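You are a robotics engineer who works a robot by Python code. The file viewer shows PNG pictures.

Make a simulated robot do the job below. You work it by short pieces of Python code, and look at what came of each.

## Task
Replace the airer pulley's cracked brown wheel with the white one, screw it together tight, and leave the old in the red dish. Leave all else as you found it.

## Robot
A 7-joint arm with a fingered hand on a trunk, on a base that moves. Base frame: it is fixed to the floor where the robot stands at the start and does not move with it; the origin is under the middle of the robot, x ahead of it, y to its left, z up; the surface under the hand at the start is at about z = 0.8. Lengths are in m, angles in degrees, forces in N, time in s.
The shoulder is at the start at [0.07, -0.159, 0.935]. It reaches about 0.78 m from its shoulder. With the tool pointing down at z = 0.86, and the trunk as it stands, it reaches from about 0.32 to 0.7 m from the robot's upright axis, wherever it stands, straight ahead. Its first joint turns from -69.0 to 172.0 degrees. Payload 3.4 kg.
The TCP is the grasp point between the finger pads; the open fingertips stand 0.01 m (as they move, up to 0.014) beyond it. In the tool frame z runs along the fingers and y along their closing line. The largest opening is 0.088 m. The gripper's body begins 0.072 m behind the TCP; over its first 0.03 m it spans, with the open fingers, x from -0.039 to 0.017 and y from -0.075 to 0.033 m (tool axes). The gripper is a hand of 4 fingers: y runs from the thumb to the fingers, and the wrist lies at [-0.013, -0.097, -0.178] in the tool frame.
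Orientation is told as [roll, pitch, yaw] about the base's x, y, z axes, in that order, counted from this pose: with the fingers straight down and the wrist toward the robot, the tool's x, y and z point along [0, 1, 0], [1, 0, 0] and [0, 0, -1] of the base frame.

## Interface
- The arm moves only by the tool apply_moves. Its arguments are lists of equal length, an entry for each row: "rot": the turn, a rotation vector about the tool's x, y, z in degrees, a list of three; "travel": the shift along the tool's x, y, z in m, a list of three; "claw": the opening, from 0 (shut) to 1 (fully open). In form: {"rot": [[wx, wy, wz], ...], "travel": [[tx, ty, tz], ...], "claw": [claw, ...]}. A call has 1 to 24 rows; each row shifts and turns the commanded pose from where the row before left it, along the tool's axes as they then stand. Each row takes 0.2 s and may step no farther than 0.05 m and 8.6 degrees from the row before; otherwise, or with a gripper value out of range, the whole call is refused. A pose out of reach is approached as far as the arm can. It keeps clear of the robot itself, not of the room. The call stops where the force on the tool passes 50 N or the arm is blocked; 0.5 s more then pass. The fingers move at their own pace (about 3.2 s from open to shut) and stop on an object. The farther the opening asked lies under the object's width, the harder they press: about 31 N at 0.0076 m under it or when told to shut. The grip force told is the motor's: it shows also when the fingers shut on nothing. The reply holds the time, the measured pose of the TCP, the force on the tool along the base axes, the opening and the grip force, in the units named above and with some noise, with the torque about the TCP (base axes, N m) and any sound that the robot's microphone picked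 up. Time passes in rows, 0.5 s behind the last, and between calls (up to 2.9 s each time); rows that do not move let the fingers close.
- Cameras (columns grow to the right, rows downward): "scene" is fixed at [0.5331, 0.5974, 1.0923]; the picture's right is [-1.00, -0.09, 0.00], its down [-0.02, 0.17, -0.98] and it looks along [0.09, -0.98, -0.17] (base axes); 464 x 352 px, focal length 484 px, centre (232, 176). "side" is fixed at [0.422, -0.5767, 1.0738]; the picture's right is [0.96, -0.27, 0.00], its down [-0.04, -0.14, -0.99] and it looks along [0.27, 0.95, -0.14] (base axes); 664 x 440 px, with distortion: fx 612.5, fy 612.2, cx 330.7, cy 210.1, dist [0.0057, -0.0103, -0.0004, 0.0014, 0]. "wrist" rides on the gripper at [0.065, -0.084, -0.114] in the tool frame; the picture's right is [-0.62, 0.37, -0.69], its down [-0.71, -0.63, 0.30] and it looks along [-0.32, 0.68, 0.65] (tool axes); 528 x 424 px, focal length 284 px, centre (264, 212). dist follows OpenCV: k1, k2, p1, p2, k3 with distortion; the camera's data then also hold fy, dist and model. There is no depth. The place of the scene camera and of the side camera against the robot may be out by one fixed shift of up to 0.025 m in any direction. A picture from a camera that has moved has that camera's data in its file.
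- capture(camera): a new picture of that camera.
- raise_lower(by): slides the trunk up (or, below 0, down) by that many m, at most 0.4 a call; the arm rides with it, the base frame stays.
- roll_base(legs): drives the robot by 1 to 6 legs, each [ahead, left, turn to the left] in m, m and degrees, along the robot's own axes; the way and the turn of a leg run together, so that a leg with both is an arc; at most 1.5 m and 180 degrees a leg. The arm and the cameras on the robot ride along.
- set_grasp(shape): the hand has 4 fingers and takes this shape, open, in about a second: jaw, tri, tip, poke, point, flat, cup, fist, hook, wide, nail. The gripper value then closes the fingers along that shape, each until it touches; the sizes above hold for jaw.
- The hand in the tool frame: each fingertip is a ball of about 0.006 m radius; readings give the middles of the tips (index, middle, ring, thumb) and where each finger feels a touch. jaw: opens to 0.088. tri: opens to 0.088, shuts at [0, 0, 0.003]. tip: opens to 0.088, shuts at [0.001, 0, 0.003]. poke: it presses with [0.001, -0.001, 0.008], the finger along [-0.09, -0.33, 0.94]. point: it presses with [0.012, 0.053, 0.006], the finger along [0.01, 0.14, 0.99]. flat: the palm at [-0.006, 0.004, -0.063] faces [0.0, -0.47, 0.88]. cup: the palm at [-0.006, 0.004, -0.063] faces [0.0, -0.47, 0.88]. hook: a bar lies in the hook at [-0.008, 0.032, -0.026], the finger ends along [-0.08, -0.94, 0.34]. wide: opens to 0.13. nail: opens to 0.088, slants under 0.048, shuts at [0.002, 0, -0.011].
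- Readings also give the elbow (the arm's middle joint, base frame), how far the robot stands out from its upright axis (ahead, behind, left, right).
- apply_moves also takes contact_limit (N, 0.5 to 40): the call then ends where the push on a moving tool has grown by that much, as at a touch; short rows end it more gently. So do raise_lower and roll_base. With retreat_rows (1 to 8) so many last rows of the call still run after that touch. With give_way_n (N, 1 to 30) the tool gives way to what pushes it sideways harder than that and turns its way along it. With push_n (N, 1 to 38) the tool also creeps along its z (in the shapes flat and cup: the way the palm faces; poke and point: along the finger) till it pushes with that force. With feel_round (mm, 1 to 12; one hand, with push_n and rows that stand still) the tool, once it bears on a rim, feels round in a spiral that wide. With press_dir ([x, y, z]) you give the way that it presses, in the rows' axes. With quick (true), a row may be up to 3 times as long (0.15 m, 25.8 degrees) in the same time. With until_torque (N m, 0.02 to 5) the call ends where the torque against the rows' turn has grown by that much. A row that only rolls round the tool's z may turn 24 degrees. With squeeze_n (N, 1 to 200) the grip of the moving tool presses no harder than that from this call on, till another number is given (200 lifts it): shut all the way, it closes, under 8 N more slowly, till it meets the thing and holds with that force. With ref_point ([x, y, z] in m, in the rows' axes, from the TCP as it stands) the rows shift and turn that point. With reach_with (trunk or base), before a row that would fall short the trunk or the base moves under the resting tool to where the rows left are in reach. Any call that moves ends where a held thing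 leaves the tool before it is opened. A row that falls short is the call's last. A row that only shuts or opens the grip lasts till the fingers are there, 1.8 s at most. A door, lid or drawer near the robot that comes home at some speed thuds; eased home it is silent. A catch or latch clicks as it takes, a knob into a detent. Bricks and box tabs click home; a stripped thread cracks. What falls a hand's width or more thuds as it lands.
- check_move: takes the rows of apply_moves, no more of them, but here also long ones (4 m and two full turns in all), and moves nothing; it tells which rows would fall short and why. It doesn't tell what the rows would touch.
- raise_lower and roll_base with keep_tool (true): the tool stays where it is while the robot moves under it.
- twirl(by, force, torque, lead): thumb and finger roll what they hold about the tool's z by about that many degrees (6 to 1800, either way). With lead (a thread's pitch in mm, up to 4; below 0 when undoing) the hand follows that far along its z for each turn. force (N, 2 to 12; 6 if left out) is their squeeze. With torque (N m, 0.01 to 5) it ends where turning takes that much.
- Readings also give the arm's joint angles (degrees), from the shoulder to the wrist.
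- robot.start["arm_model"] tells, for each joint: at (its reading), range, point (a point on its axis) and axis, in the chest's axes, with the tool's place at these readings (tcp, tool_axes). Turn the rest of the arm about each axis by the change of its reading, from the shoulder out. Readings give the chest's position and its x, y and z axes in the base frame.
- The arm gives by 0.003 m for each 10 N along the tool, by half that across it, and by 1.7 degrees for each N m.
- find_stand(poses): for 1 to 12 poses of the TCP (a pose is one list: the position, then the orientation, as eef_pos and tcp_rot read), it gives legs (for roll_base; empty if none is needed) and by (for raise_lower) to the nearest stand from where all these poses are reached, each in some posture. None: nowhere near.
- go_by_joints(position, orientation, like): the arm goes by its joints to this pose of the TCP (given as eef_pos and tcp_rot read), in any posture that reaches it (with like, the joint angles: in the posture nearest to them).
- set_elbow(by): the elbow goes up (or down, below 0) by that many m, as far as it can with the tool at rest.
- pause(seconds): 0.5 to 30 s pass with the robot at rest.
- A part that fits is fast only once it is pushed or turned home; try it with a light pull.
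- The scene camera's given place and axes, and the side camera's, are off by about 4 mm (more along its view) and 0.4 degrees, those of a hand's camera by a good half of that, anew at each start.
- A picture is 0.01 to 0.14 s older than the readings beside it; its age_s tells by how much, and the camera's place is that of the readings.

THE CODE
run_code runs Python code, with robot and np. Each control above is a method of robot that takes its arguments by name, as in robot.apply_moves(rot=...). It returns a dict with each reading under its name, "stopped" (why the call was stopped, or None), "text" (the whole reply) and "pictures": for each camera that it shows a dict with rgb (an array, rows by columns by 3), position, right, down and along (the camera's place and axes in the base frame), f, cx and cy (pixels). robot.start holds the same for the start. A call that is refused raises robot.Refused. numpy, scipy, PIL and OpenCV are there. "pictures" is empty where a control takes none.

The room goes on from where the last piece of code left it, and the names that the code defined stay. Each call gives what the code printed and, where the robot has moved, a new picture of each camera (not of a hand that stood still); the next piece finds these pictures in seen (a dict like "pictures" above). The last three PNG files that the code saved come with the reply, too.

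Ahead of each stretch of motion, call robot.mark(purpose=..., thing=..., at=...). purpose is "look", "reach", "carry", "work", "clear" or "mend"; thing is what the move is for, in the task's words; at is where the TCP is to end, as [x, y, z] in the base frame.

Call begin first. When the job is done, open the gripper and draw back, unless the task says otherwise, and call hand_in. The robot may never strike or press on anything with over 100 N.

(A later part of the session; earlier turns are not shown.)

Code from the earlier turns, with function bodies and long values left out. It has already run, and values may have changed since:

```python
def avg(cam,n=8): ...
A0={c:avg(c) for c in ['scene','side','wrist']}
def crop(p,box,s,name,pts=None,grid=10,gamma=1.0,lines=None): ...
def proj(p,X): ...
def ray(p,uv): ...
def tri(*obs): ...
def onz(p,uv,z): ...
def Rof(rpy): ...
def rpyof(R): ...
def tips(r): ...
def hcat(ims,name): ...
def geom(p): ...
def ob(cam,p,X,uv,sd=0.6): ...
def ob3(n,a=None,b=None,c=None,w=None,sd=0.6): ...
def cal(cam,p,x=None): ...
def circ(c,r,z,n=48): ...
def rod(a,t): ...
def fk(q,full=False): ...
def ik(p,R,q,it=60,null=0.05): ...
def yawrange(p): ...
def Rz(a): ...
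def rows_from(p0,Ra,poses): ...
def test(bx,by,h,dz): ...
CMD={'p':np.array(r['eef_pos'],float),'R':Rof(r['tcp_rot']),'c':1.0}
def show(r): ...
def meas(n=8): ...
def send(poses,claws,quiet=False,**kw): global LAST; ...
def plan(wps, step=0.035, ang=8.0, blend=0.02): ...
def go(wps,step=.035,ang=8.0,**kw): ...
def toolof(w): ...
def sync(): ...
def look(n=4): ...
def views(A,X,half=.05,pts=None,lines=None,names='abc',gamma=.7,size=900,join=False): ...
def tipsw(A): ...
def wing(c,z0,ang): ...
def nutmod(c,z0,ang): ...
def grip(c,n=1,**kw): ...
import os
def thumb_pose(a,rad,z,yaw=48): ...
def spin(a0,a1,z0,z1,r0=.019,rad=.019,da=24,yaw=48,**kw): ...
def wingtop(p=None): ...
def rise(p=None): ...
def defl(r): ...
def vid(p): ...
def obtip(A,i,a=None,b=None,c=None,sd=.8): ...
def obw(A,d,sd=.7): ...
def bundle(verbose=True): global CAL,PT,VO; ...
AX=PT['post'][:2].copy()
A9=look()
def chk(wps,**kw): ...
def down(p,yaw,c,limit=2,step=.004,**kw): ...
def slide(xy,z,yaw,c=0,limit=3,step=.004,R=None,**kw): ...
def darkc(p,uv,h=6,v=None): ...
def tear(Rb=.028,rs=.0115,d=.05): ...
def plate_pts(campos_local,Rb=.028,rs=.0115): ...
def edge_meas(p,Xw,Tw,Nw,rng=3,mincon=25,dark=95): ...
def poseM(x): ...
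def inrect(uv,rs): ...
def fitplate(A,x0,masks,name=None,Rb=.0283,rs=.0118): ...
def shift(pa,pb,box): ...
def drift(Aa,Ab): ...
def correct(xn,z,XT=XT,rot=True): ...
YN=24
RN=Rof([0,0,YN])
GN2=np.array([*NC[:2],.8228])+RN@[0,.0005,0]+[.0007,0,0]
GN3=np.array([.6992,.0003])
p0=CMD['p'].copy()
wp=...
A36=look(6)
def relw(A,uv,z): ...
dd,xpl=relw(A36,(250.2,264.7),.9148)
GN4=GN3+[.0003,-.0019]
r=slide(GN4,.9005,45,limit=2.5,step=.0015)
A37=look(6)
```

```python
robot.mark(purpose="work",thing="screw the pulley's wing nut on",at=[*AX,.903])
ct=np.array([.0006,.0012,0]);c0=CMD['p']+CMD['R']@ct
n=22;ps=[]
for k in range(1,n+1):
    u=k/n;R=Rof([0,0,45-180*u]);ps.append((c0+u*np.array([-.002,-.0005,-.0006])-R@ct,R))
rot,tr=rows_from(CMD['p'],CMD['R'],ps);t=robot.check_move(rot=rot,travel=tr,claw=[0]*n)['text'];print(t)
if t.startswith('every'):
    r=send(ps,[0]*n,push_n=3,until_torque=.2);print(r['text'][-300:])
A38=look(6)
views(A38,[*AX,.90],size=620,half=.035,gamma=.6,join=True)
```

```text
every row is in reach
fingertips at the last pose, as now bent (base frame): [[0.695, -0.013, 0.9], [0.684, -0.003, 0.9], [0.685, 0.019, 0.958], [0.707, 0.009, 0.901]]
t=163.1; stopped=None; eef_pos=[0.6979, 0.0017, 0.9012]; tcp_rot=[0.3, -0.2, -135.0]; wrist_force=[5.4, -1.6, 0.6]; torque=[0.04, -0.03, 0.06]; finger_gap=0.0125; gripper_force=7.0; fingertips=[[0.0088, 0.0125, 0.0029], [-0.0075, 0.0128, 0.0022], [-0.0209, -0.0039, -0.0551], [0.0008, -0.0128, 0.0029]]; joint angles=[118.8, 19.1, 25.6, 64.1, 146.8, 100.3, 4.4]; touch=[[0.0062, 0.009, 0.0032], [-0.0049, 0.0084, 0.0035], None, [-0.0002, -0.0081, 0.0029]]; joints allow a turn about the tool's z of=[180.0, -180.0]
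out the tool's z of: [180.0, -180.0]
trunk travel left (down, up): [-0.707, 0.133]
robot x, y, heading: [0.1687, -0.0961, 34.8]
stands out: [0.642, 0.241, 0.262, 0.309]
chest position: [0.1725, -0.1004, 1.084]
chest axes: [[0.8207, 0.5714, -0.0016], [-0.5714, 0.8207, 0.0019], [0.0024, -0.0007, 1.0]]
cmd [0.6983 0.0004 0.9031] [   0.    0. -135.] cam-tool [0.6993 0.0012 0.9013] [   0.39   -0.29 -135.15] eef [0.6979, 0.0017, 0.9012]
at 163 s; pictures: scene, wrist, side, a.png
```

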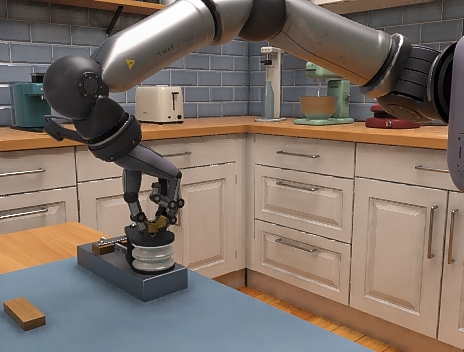

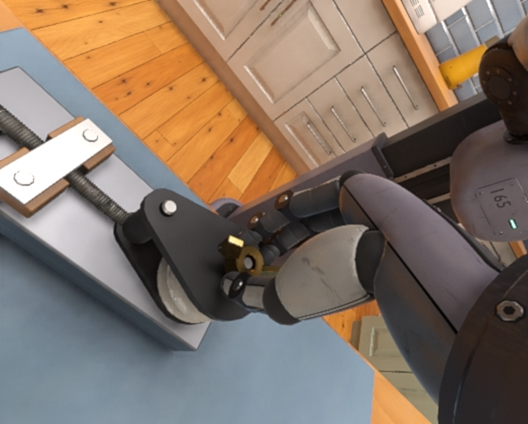

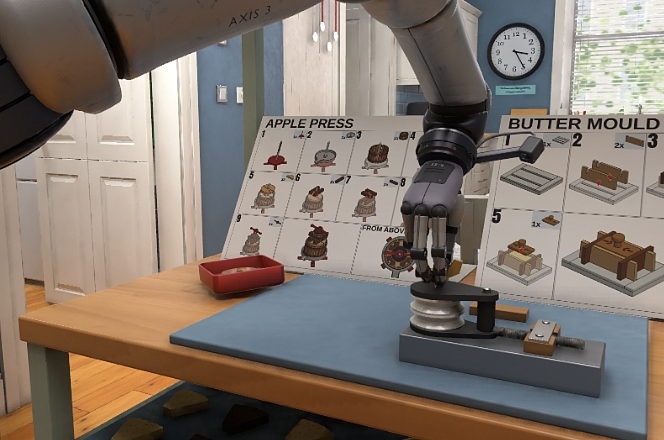

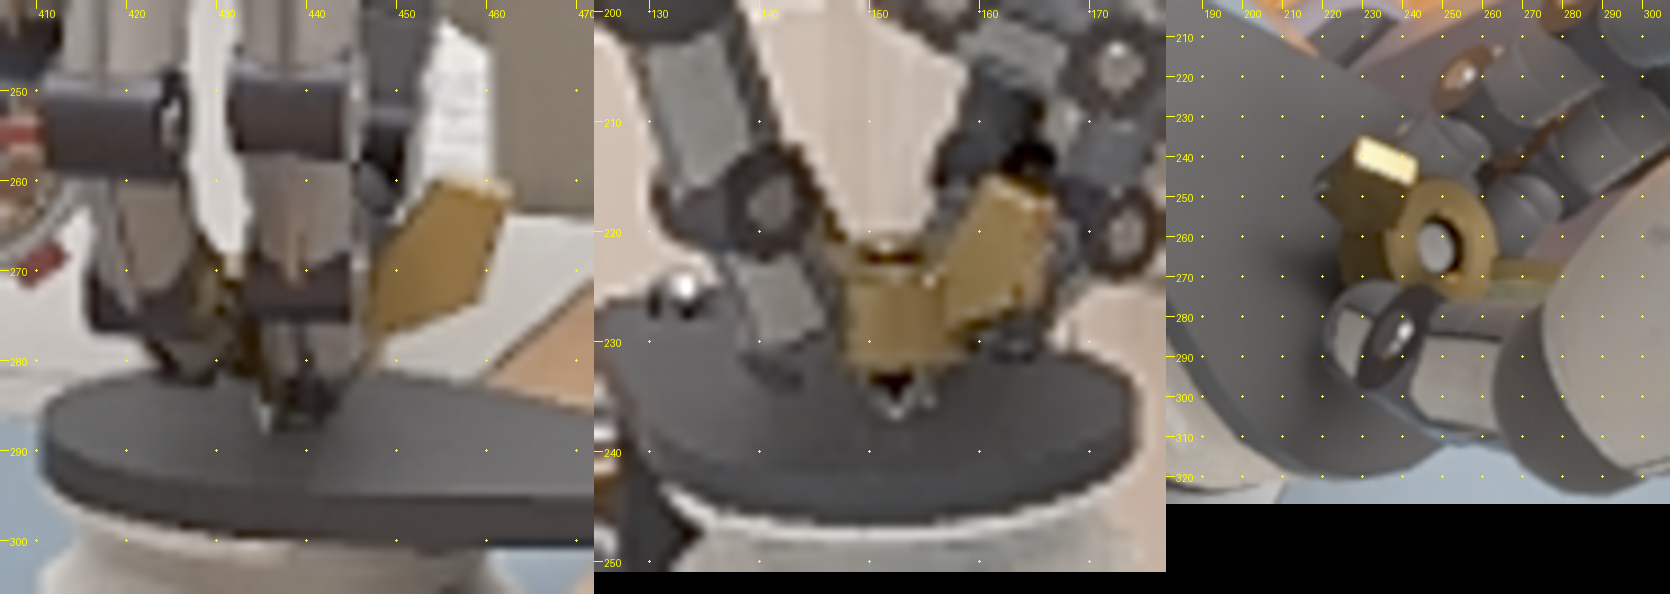

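```python
AX=np.array([.6984,-.0002])
r=send([(CMD['p']+[.0012,0,.003*k/4],CMD['R']) for k in range(5)]+[(CMD['p']+[.0012,0,.003],CMD['R'])],[.05/.088]*6)
pc,Rc=toolof(robot.capture(camera='wrist')['pictures']['wrist']);print(CMD['p'],pc,r['eef_pos'])
CMD['p']=(pc+np.array(r['eef_pos']))/2+[.0003,0,0]
OFF=np.zeros(2);TH=np.array(r['fingertips'][3]);print(TH)
A39=look()
views(A39,[*AX,.90],size=620,half=.04,gamma=.6,join=True,lines=nutmod(AX,.8912,-28),pts=tipsw(A39))
ps=[thumb_pose(a,.019,.903,-135) for a in range(20,-340,-24)]
rot,tr=rows_from(CMD['p'],CMD['R'],ps);print(robot.check_move(rot=rot,travel=tr,claw=[.5]*len(ps))['text'])
```

```text
t=164.6; stopped=None; eef_pos=[0.6988, 0.0002, 0.9038]; tcp_rot=[0.2, -0.1, -135.0]; wrist_force=[0.1, 0.0, -0.6]; torque=[-0.01, 0.0, 0.01]; finger_gap=0.0499; gripper_force=0.0; fingertips=[[0.0067, 0.0306, 0.0033], [-0.0068, 0.0312, 0.0028], [-0.021, -0.0056, -0.0469], [0.0006, -0.0319, 0.0034]]; joint angles=[118.9, 19.1, 25.7, 63.7, 146.8, 100.6, 4.0]; joints allow a turn about the tool's z of=[180.0, -180.0]
[0.6995 0.0004 0.9061] [0.6986 0.0013 0.9031] [0.6988, 0.0002, 0.9038]
[ 0.0006 -0.0319  0.0034]
cmd [0.699  0.0008 0.9035] [   0.    0. -135.] cam-tool [0.6986 0.0013 0.9031] [   0.21   -0.24 -135.2 ] eef [0.6988, 0.0002, 0.9038]
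every row is in reach
fingertips at the last pose, as now bent (base frame): [[0.671, -0.036, 0.904], [0.661, -0.025, 0.904], [0.678, 0.01, 0.954], [0.711, 0.014, 0.904]]
at 165 s; pictures: scene, wrist, side, a.png
```

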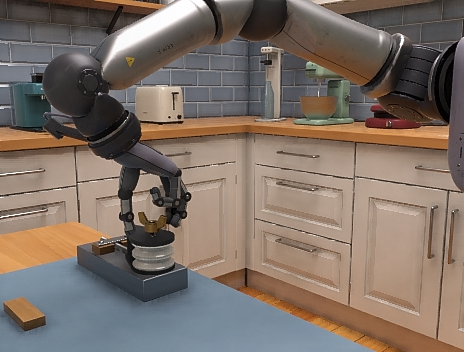

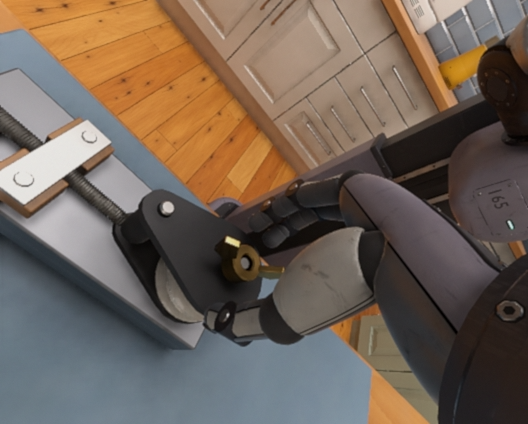

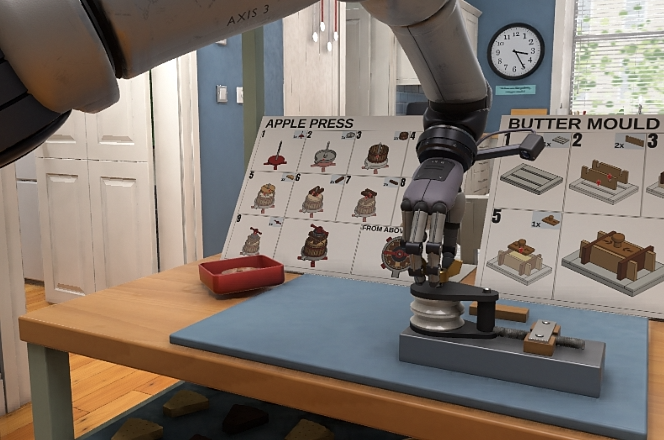

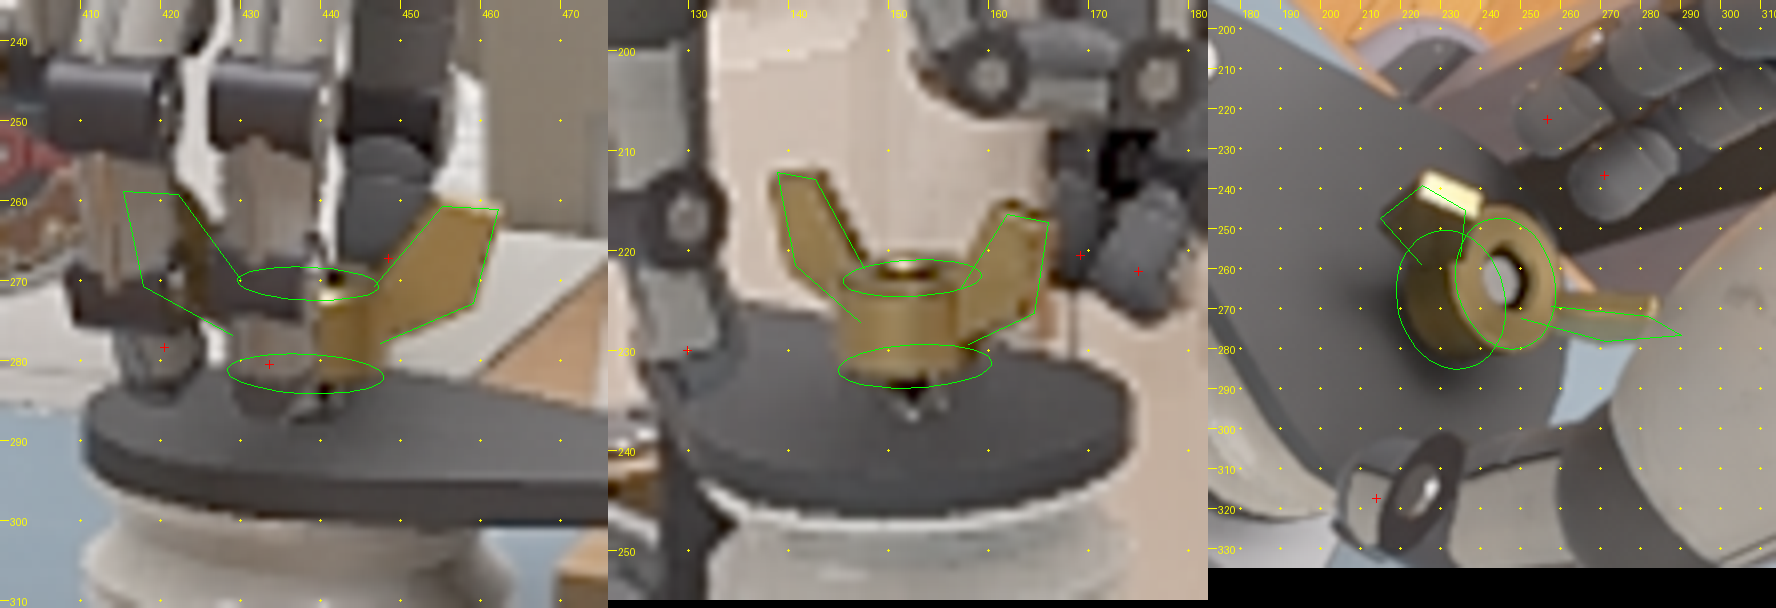

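```python
def wingtopR(p=None):
    p=p or robot.capture(camera='side')['pictures']['side']
    a=np.array(p['rgb']).astype(float)[250:278,455:458].mean(1);b=a[:,2]
    th=(b[:5].mean()+40)/2;i=np.argmax(b<th)
    return 250+i-1+(b[i-1]-th)/(b[i-1]-b[i])+.5
VR0=wingtopR(A0['side'])
def riseR(p=None): return (VR0-wingtopR(p))*.00105
r=spin(45,-565,.9042,.9023,r0=.032,da=25.5,yaw=-135);print(defl(r),riseR())
A40=look()
views(A40,[*AX,.90],size=620,half=.04,gamma=.6,join=True,lines=nutmod(AX,.8896,-42),pts=tipsw(A40))
```

```text
t=170.0; stopped=None; eef_pos=[0.6562, -0.0154, 0.9057]; tcp_rot=[0.0, 0.0, -135.0]; wrist_force=[-1.4, -0.5, 0.3]; torque=[0.01, -0.05, 0.04]; finger_gap=0.0479; gripper_force=0.2; fingertips=[[0.0067, 0.0306, 0.0033], [-0.0068, 0.0312, 0.0028], [-0.021, -0.0056, -0.0469], [-0.0022, -0.03, 0.0012]]; joint angles=[126.9, 23.2, 24.8, 81.0, 146.6, 94.1, 10.3]; touch=[None, None, None, [-0.0011, -0.039, -0.0084]]; joints allow a turn about the tool's z of=[180.0, -190.0]
[-0.0028  0.0019 -0.0022] 0.001808301221627329
cmd [ 0.6582 -0.0143  0.9057] [   0.    0. -135.] cam-tool [ 0.6566 -0.0143  0.9037] [   0.13   -0.07 -135.13] eef [0.6562, -0.0154, 0.9057]
at 171 s; pictures: scene, wrist, side, a.png
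```

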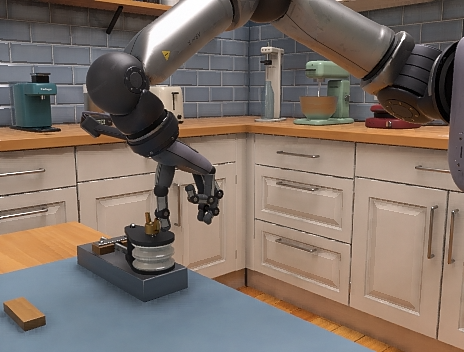

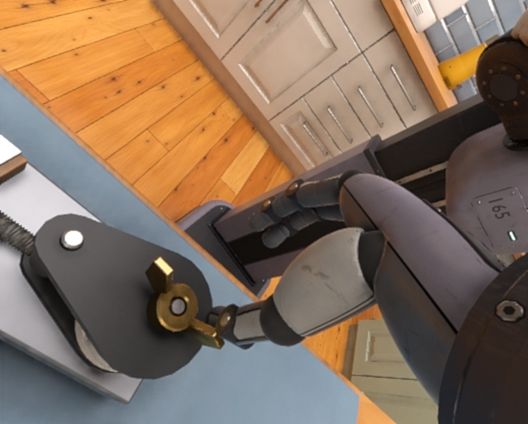

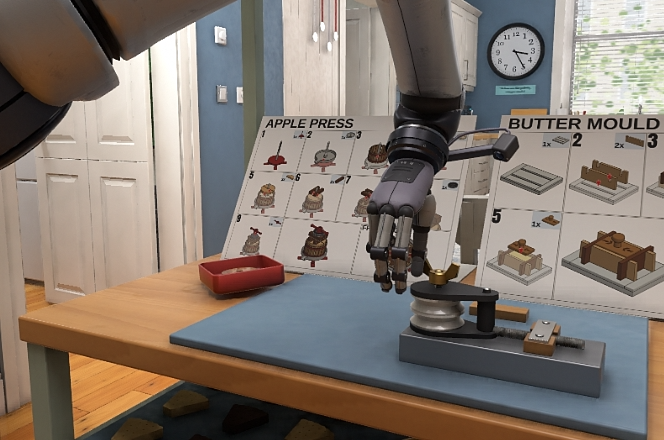

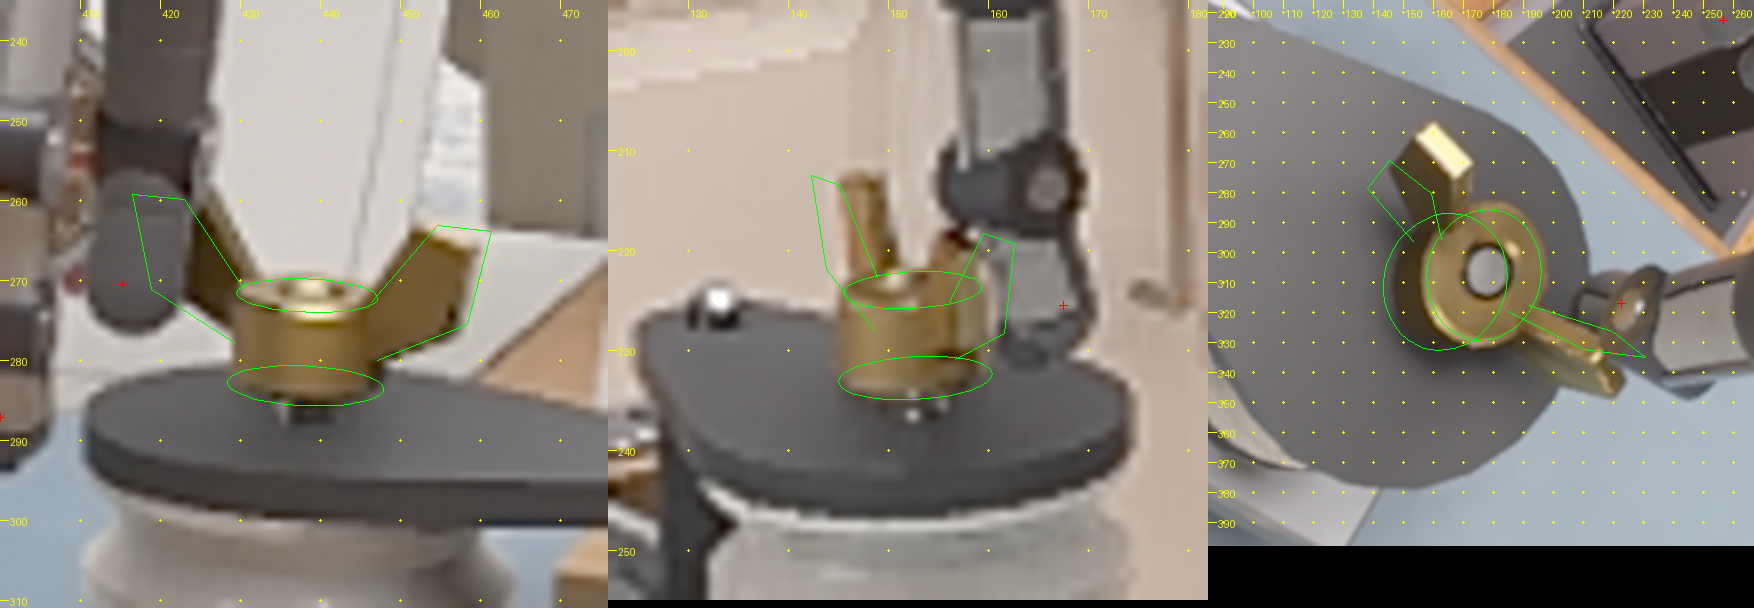

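```python
N=37;ps=[]
for k in range(1,N+1):
    u=k/N;p,R=thumb_pose(155-936*u,.019,.9023-.0032*u,-135+129*u);ps.append((p+[.001*u,0,0],R))
ok=True
rot,tr=rows_from(CMD['p'],CMD['R'],ps[::2]);t=robot.check_move(rot=rot,travel=tr,claw=[.5]*len(rot))['text'];print(t[:200])
if t.startswith('every'):
    r=send(ps[:22],[.05/.088]*22);print(defl(r))
    if not r['stopped'] and np.linalg.norm(defl(r))<.006:
        r=send(ps[22:],[.05/.088]*15);print(defl(r))
A41=look()
views(A41,[*AX,.90],size=620,half=.04,gamma=.6,join=True,lines=nutmod(AX,.8863,-96),pts=tipsw(A41))
```

```text
every row is in reach
fingertips at the last pose, as now bent (base frame): [[0.771, -0.017, 0.899], [0.769, -0.032, 0.899], [0.731, -0.041, 0.949], [0.707, -0.019, 0.899]]
t=175.7; stopped=None; eef_pos=[0.7289, -0.0399, 0.9036]; tcp_rot=[0.1, 0.1, -58.6]; wrist_force=[1.5, 1.6, -0.2]; torque=[-0.01, 0.03, -0.06]; finger_gap=0.0478; gripper_force=0.2; fingertips=[[0.0067, 0.0306, 0.0033], [-0.0068, 0.0312, 0.0028], [-0.021, -0.0056, -0.0469], [0.0033, -0.0284, 0.0019]]; joint angles=[135.5, 27.3, 22.4, 98.8, 103.1, 76.9, -42.0]; touch=[None, None, None, [-0.003, -0.0311, -0.0051]]; joints allow a turn about the tool's z of=[260.0, -100.0]
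[ 0.0027  0.0035 -0.0015]
t=179.8; stopped=None; eef_pos=[0.7409, -0.0198, 0.9025]; tcp_rot=[0.3, 0.1, -6.1]; wrist_force=[2.3, 0.9, 1.9]; torque=[-0.02, 0.06, -0.05]; finger_gap=0.0461; gripper_force=0.1; fingertips=[[0.0067, 0.0306, 0.0033], [-0.0068, 0.0312, 0.0028], [-0.021, -0.0056, -0.0469], [-0.0009, -0.0263, 0.0028]]; joint angles=[144.0, 38.4, 17.7, 112.5, 75.9, 52.7, -73.3]; touch=[None, None, None, [-0.002, -0.0378, -0.0087]]; joints allow a turn about the tool's z of=[310.0, -40.0]
[-0.0015  0.0056 -0.0006]
cmd [ 0.7403 -0.0207  0.9025] [ 0.  0. -6.] cam-tool [ 0.7404 -0.0218  0.9023] [ 0.15  0.13 -6.09] eef [0.7409, -0.0198, 0.9025]
at 180 s; pictures: scene, wrist, side, a.png
```

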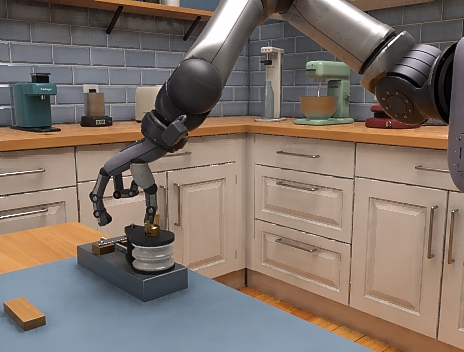

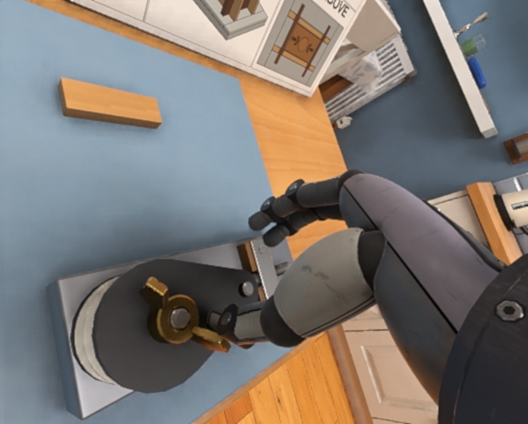

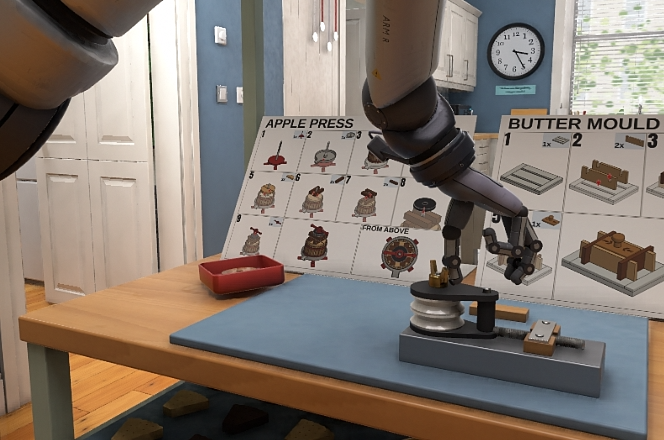

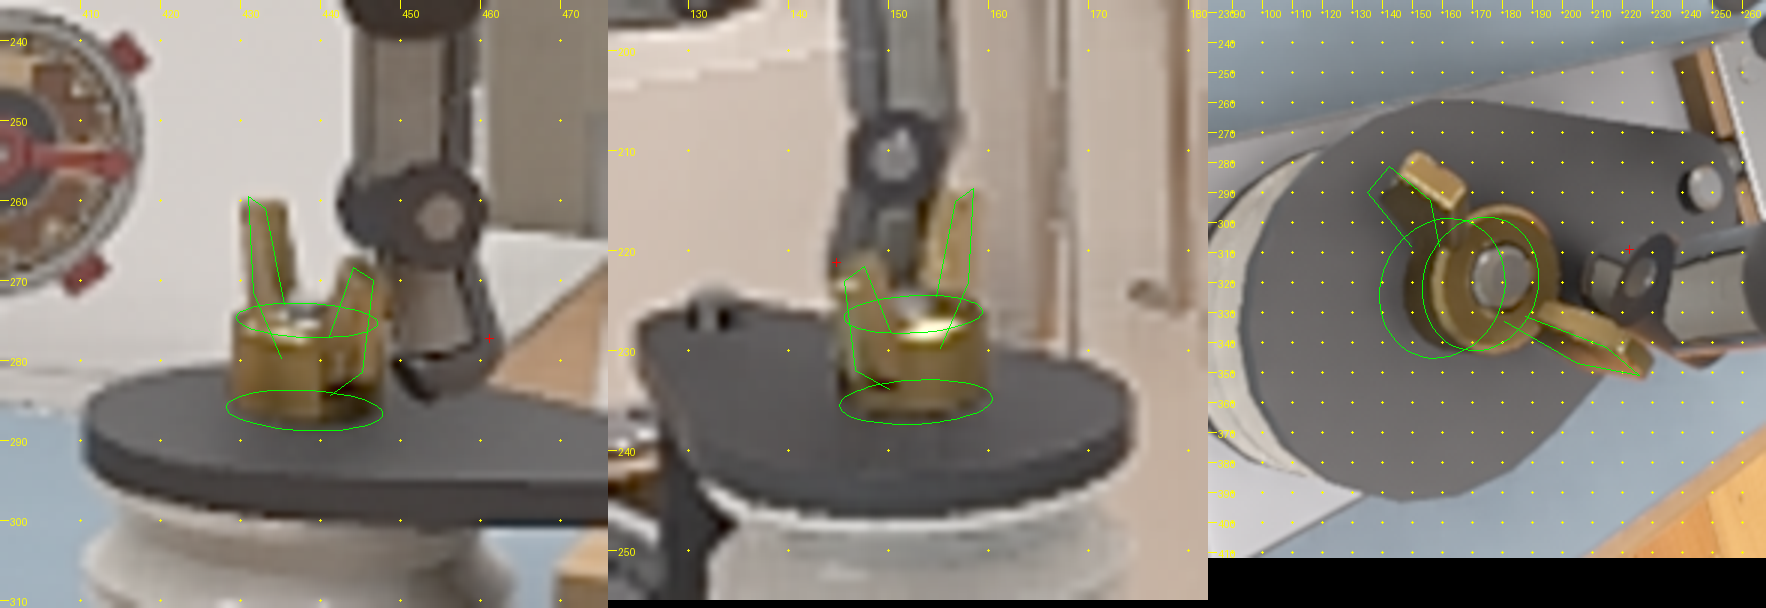

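```python
CA=np.array([*(AX+[.0008,-.0005]),.8995]);ct=np.array([-.011,0,0])
def tpose(yaw,dz=0): 
    R=Rof([0,0,yaw]);return CA+[0,0,dz]-R@ct,R
g,_=tpose(-6)
robot.mark(purpose="reach",thing="the pulley's wing nut",at=g.tolist())
p0=CMD['p'].copy()
r=go([(p0+[.006,.002,.006],-6,.05),(p0+[.002,.003,.021],-6,.05),(g+[0,0,.024],-6,.07,.02)],step=.01,quiet=True)
r=robot.set_grasp(shape='jaw');CMD['c']=1.0
r=go([(g+[0,0,.008],-6,.05),(g,-6,.036)],step=.003)
A42=look()
views(A42,[*AX,.90],size=620,half=.04,gamma=.6,join=True,lines=nutmod(AX,.8863,-96),pts=tipsw(A42))
```

```text
t=185.8; stopped=None; eef_pos=[0.7007, 0.0119, 0.8996]; tcp_rot=[0.3, 0.1, -6.0]; wrist_force=[0.1, -1.0, -0.2]; torque=[0.01, 0.0, 0.0]; finger_gap=0.0359; gripper_force=0.0; fingertips=[[0.0046, 0.0234, 0.0041], [-0.0085, 0.0242, 0.0031], [-0.0229, 0.0236, 0.0005], [0.0003, -0.0255, 0.0038]]; joint angles=[142.8, 32.7, 21.8, 117.3, 76.6, 55.4, -64.4]; joints allow a turn about the tool's z of=[310.0, -50.0]
cmd [0.7003 0.0102 0.8995] [ 0.  0. -6.] cam-tool [0.7002 0.0095 0.8986] [ 0.23 -0.05 -6.09] eef [0.7007, 0.0119, 0.8996]
at 186 s; pictures: scene, wrist, side, a.png
```

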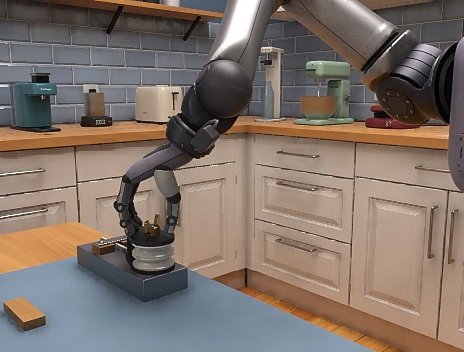

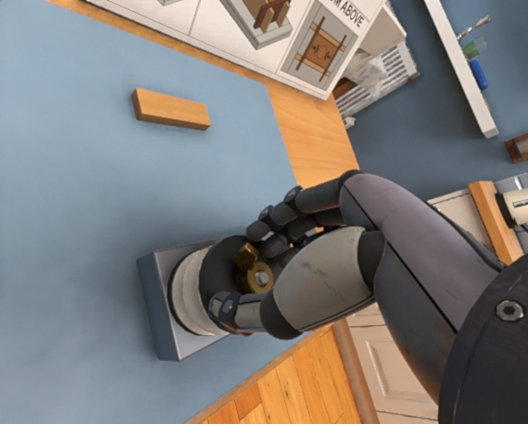

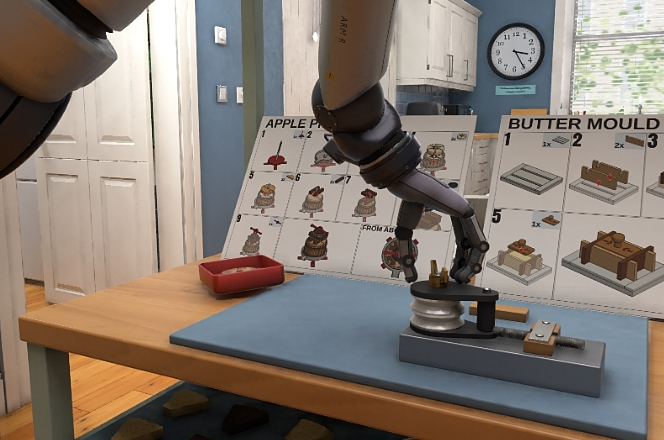

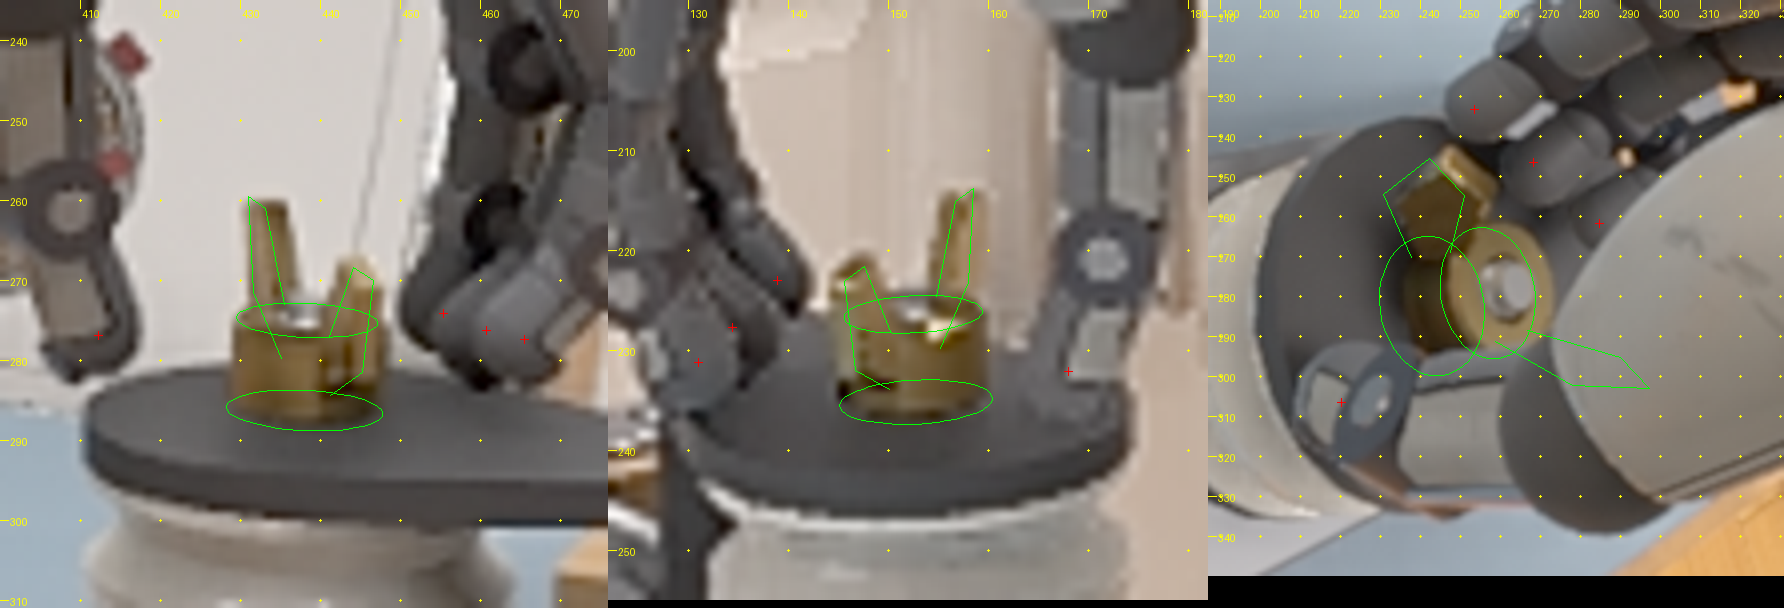

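```python
r=send([(g+[0,-.0008,0],CMD['R'])],[0],squeeze_n=20)
CA[1]-=.0008
def tq(r):
    F=np.array(r['wrist_force']);d=np.array(r['eef_pos'])[:2]-AX
    return r['torque'][2]+d[0]*F[1]-d[1]*F[0]
print('torque about axle',tq(r))
A43=look()
views(A43,[*AX,.90],size=620,half=.04,gamma=.6,join=True)
```

```text
t=187.8; stopped=None; eef_pos=[0.7009, 0.0096, 0.8987]; tcp_rot=[0.2, 0.0, -5.9]; wrist_force=[2.7, 0.1, 0.8]; torque=[0.01, -0.05, 0.09]; finger_gap=0.0045; gripper_force=20.3; fingertips=[[0.0041, 0.0043, 0.0048], [-0.009, 0.0123, 0.0029], [-0.0229, 0.0041, 0.0018], [0.0014, -0.0064, 0.0007]]; joint angles=[142.8, 32.7, 21.7, 117.3, 76.5, 55.4, -64.5]; touch=[[0.0048, 0.0004, 0.0038], [-0.01, 0.0089, 0.003], [-0.0219, 0.0015, 0.0003], [0.0016, -0.0048, 0.0007]]; joints allow a turn about the tool's z of=[310.0, -50.0]
torque about axle 0.06379
cmd [0.7003 0.0094 0.8995] [ 0.  0. -6.] cam-tool [0.7012 0.01   0.8979] [ 0.31 -0.07 -5.99] eef [0.7009, 0.0096, 0.8987]
at 188 s; pictures: scene, wrist, side, a.png
```

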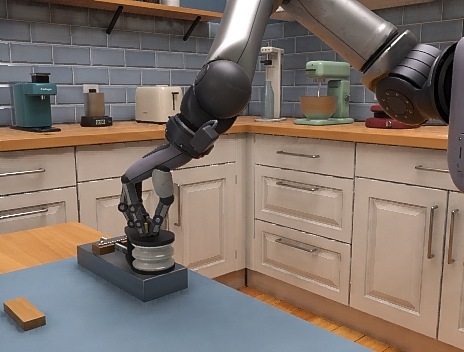

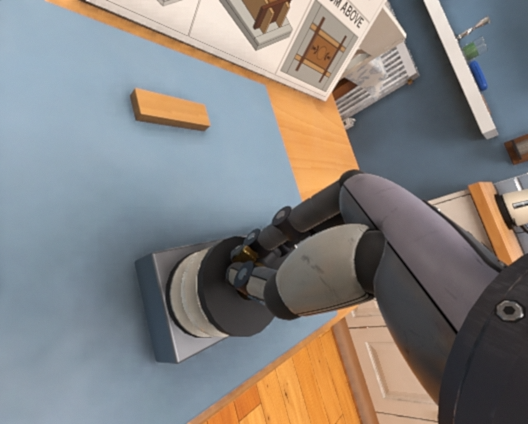

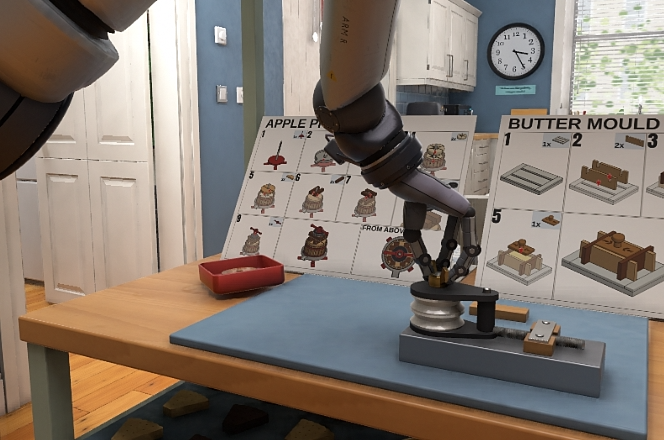

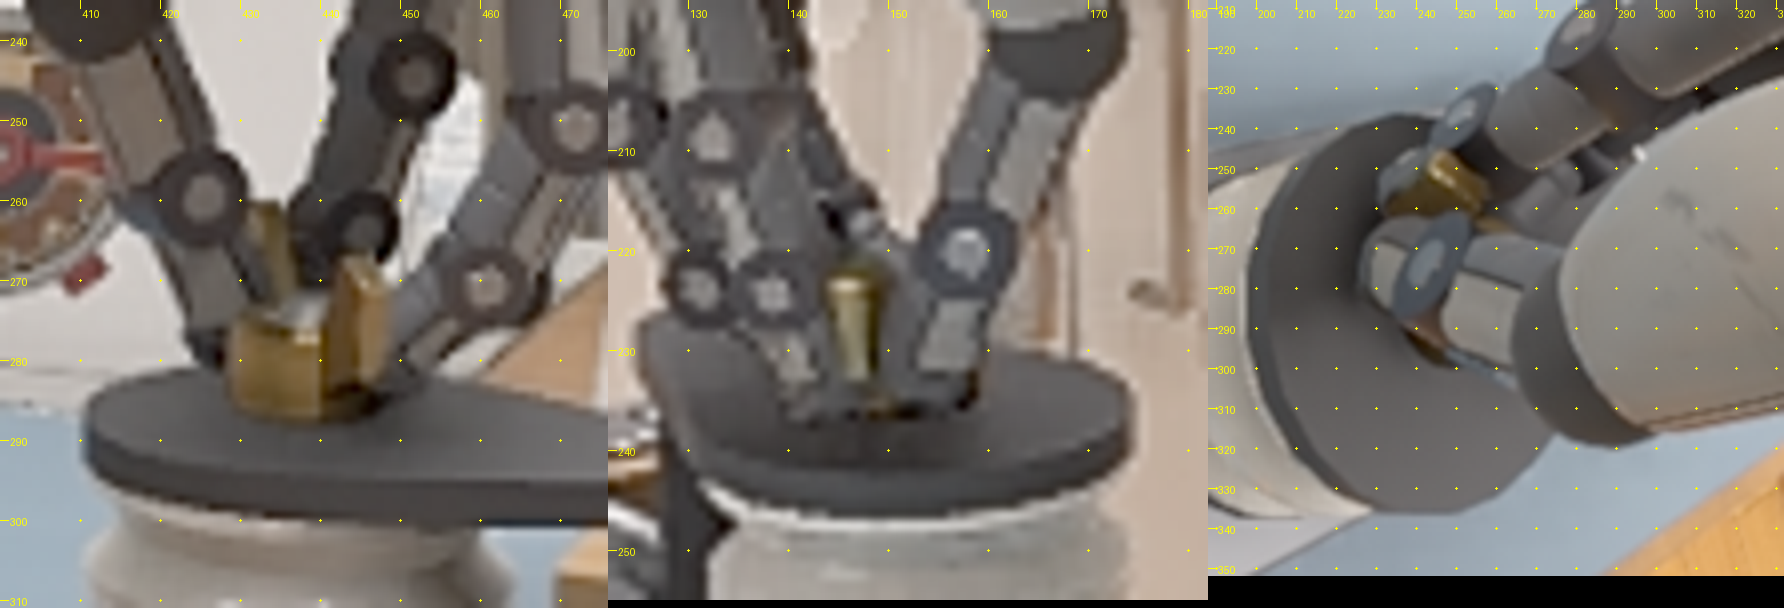

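```python
YAW=-6.
def turn(by,da=8,lim=.2,**kw):
    global YAW
    n=int(np.ceil(by/da));ps=[]
    for k in range(1,n+1): ps.append(tpose(YAW-by*k/n,-.00125*by*k/n/360))
    r=send(ps,[0]*n,until_torque=lim,**kw)
    y1=YAW-by
    if r['stopped']:
        y1=r['tcp_rot'][2];y1+=360*round((YAW-by/2-y1)/360)
        CMD['p'],CMD['R']=tpose(y1,-.00125*(YAW-y1)/360)
    CA[2]-=.00125*(YAW-y1)/360;YAW=y1
    print('yaw',YAW,'torque about axle',round(tq(r),3));return r
robot.mark(purpose="work",thing="screw the pulley's wing nut tight",at=tpose(-150)[0].tolist())
CA[0]+=.0005
r=turn(110,lim=.15)
A44=look()
views(A44,[*AX,.90],size=620,half=.04,gamma=.6,join=True,lines=nutmod(AX,.886,YAW-90))
```

```text
t=191.2; stopped=None; eef_pos=[0.7086, -0.0065, 0.8982]; tcp_rot=[-0.2, -0.2, -116.0]; wrist_force=[-0.6, -4.6, 0.1]; torque=[-0.03, -0.02, 0.07]; finger_gap=0.0034; gripper_force=20.2; fingertips=[[0.0047, 0.0034, 0.0044], [-0.0088, 0.011, 0.0026], [-0.024, 0.0043, 0.0002], [0.0012, -0.0065, 0.0007]]; joint angles=[119.7, 19.7, 27.7, 68.4, 135.1, 98.6, -9.4]; touch=[[0.0038, 0.0001, 0.0041], [-0.0106, 0.0078, 0.0024], [-0.0221, 0.0018, 0.0], [0.0006, -0.0043, 0.0008]]; joints allow a turn about the tool's z of=[200.0, -160.0]
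yaw -116.0 torque about axle 0.019
cmd [ 0.7096 -0.0063  0.8991] [   0.    0. -116.] cam-tool [ 0.7098 -0.0079  0.8974] [  -0.23   -0.21 -115.96] eef [0.7086, -0.0065, 0.8982]
at 191 s; pictures: scene, wrist, side, a.png
```

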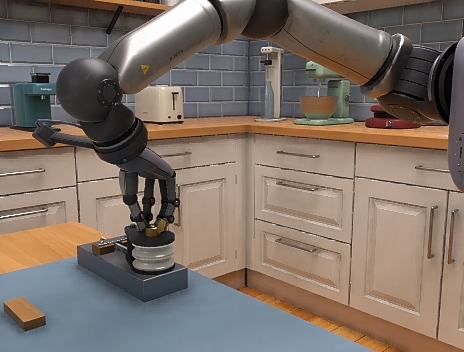

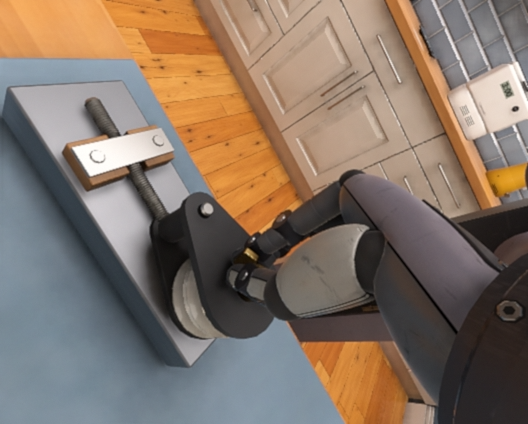

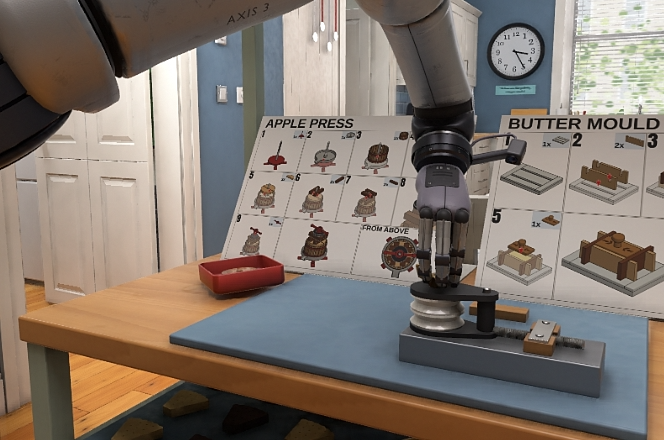

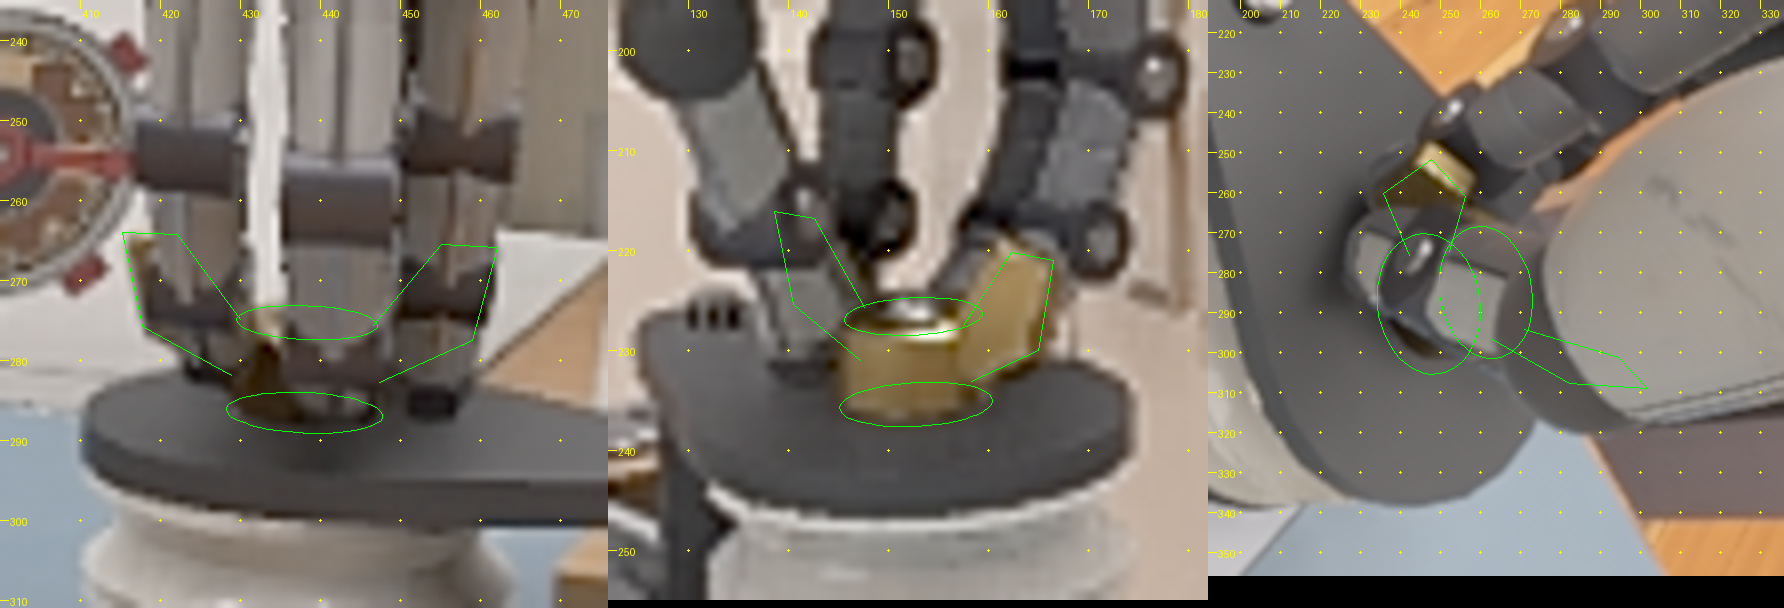

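```python
CA[1]-=.0006;CA[2]+=.0004
ps=[tpose(YAW-10*k) for k in range(1,20)]
rot,tr=rows_from(CMD['p'],CMD['R'],ps);t=robot.check_move(rot=rot,travel=tr,claw=[0]*len(rot))['text'];print(t[:300])
r=turn(130,da=7,lim=.12)
A45=look()
views(A45,[*AX,.90],size=620,half=.04,gamma=.6,join=True,lines=nutmod(AX,.886,YAW-90))
```

```text
every row is in reach
fingertips at the last pose, as now bent (base frame): [[0.689, 0.01, 0.895], [0.704, 0.008, 0.896], [0.713, -0.005, 0.899], [0.685, 0.0, 0.898]]
t=192.9; stopped=stopped in row 6: the torque grew by the amount asked; the commanded pose is now the measured one; eef_pos=[0.7043, -0.0123, 0.8985]; tcp_rot=[-0.1, -0.1, -147.7]; wrist_force=[-1.6, -1.6, 0.8]; torque=[-0.04, 0.01, 0.15]; finger_gap=0.0032; gripper_force=20.0; fingertips=[[0.0041, 0.0017, 0.0034], [-0.0102, 0.0122, 0.0033], [-0.023, 0.007, 0.0004], [-0.0001, -0.0075, 0.0023]]; joint angles=[116.9, 23.8, 27.6, 61.4, 149.1, 101.2, 12.8]; touch=[[0.0032, -0.0012, 0.004], [-0.0112, 0.0087, 0.0032], [-0.023, 0.0042, -0.0002], [0.0003, -0.0047, 0.0019]]; joints allow a turn about the tool's z of=[170.0, -190.0]; stopped in row 6=the torque grew by the amount asked; the commanded pose is now the measured one
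yaw -147.7 torque about axle 0.121
cmd [ 0.7056 -0.0114  0.8994] [   0.     0.  -147.7] cam-tool [ 0.7051 -0.0124  0.899 ] [  -0.09   -0.14 -147.85] eef [0.7043, -0.0123, 0.8985]
at 193 s; pictures: scene, wrist, side, a.png
```

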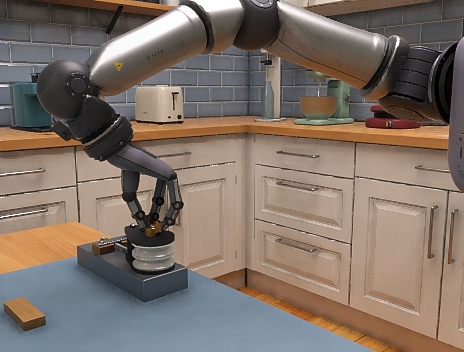

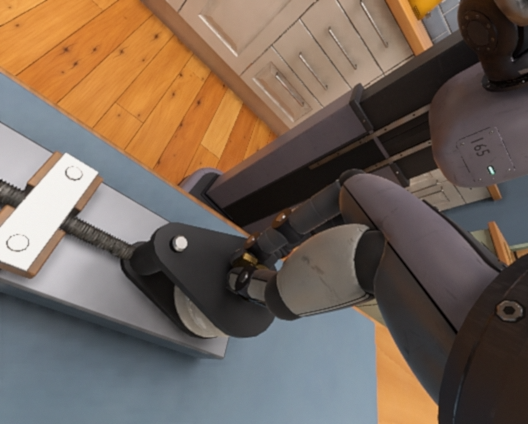

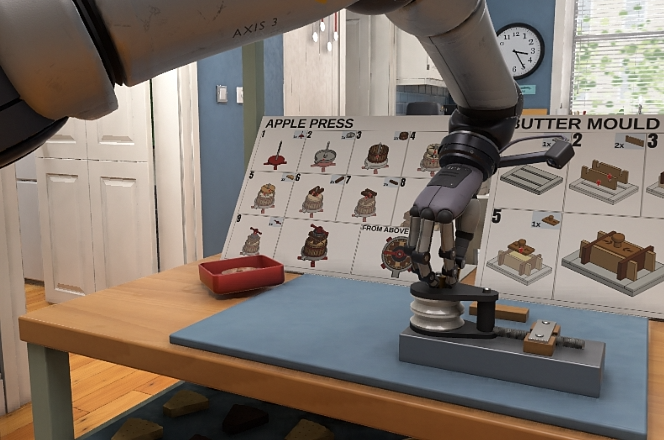

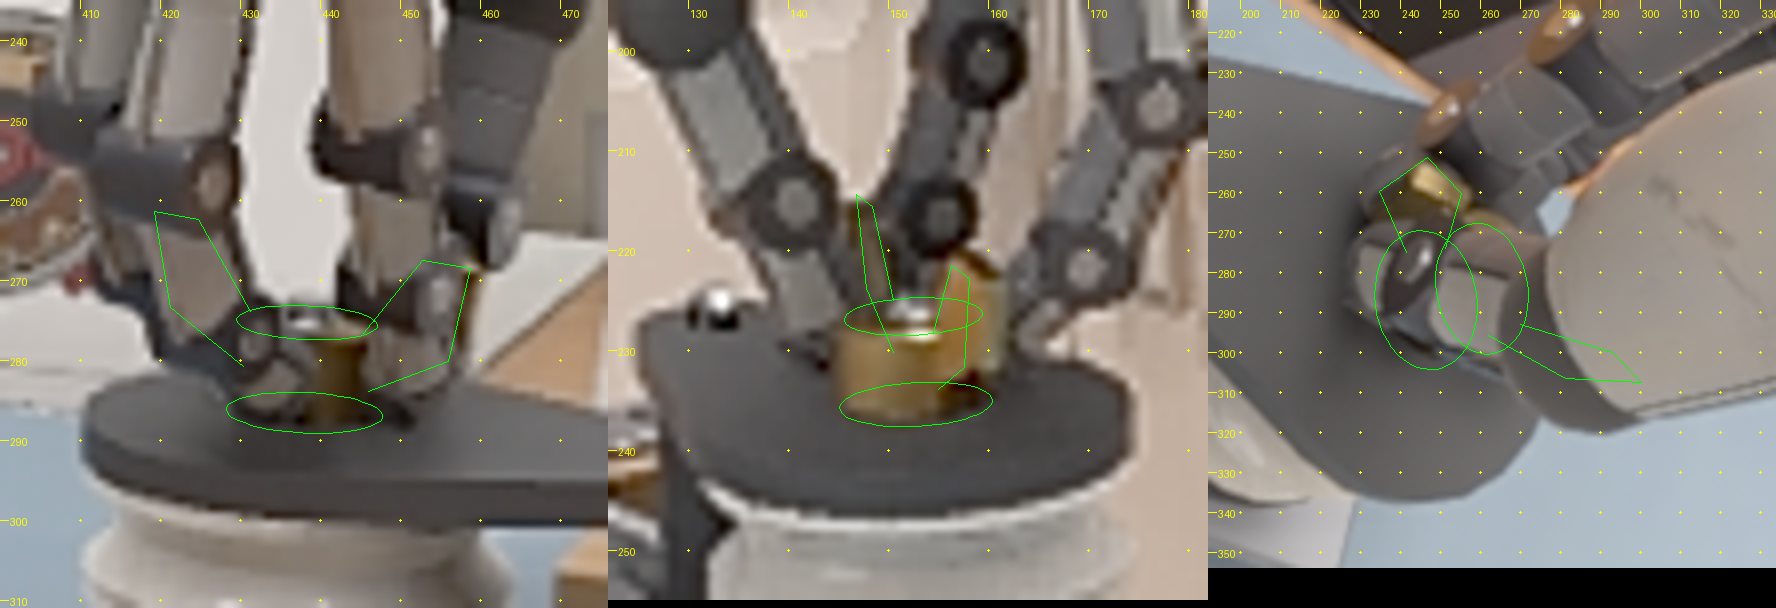

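```python
def lag(r):
    f=np.array(r['fingertips']);return np.degrees(np.arctan2(f[2,1]-f[0,1],f[0,0]-f[2,0]))
r=turn(14,da=3.5,lim=.15,squeeze_n=28);print('lag',lag(r),'nut',YAW+90+lag(r))
A46=look()
views(A46,[*AX,.90],size=620,half=.04,gamma=.6,join=True,lines=nutmod(AX,.886,YAW-90+lag(r)))
```

```text
t=194.4; stopped=None; eef_pos=[0.7044, -0.0115, 0.8989]; tcp_rot=[-0.3, 0.0, -161.0]; wrist_force=[0.3, 1.2, -0.5]; torque=[-0.01, -0.02, 0.29]; finger_gap=0.0022; gripper_force=27.8; fingertips=[[0.0051, 0.0006, 0.0028], [-0.0092, 0.0125, 0.0032], [-0.0235, 0.008, 0.001], [-0.0005, -0.0087, 0.002]]; joint angles=[116.8, 27.5, 29.3, 61.7, 153.1, 99.6, 23.9]; touch=[[0.004, -0.0033, 0.0031], [-0.0095, 0.0094, 0.0031], [-0.0231, 0.0049, 0.0017], [-0.0002, -0.0052, 0.0022]]; joints allow a turn about the tool's z of=[160.0, -210.0]
yaw -161.7 torque about axle 0.301
lag 14.506641597524338 nut -57.19335840247565
cmd [ 0.7032 -0.0125  0.8994] [   0.     0.  -161.7] cam-tool [ 0.703  -0.0133  0.898 ] [  -0.17    0.02 -160.99] eef [0.7044, -0.0115, 0.8989]
at 194 s; pictures: scene, wrist, side, a.png
```

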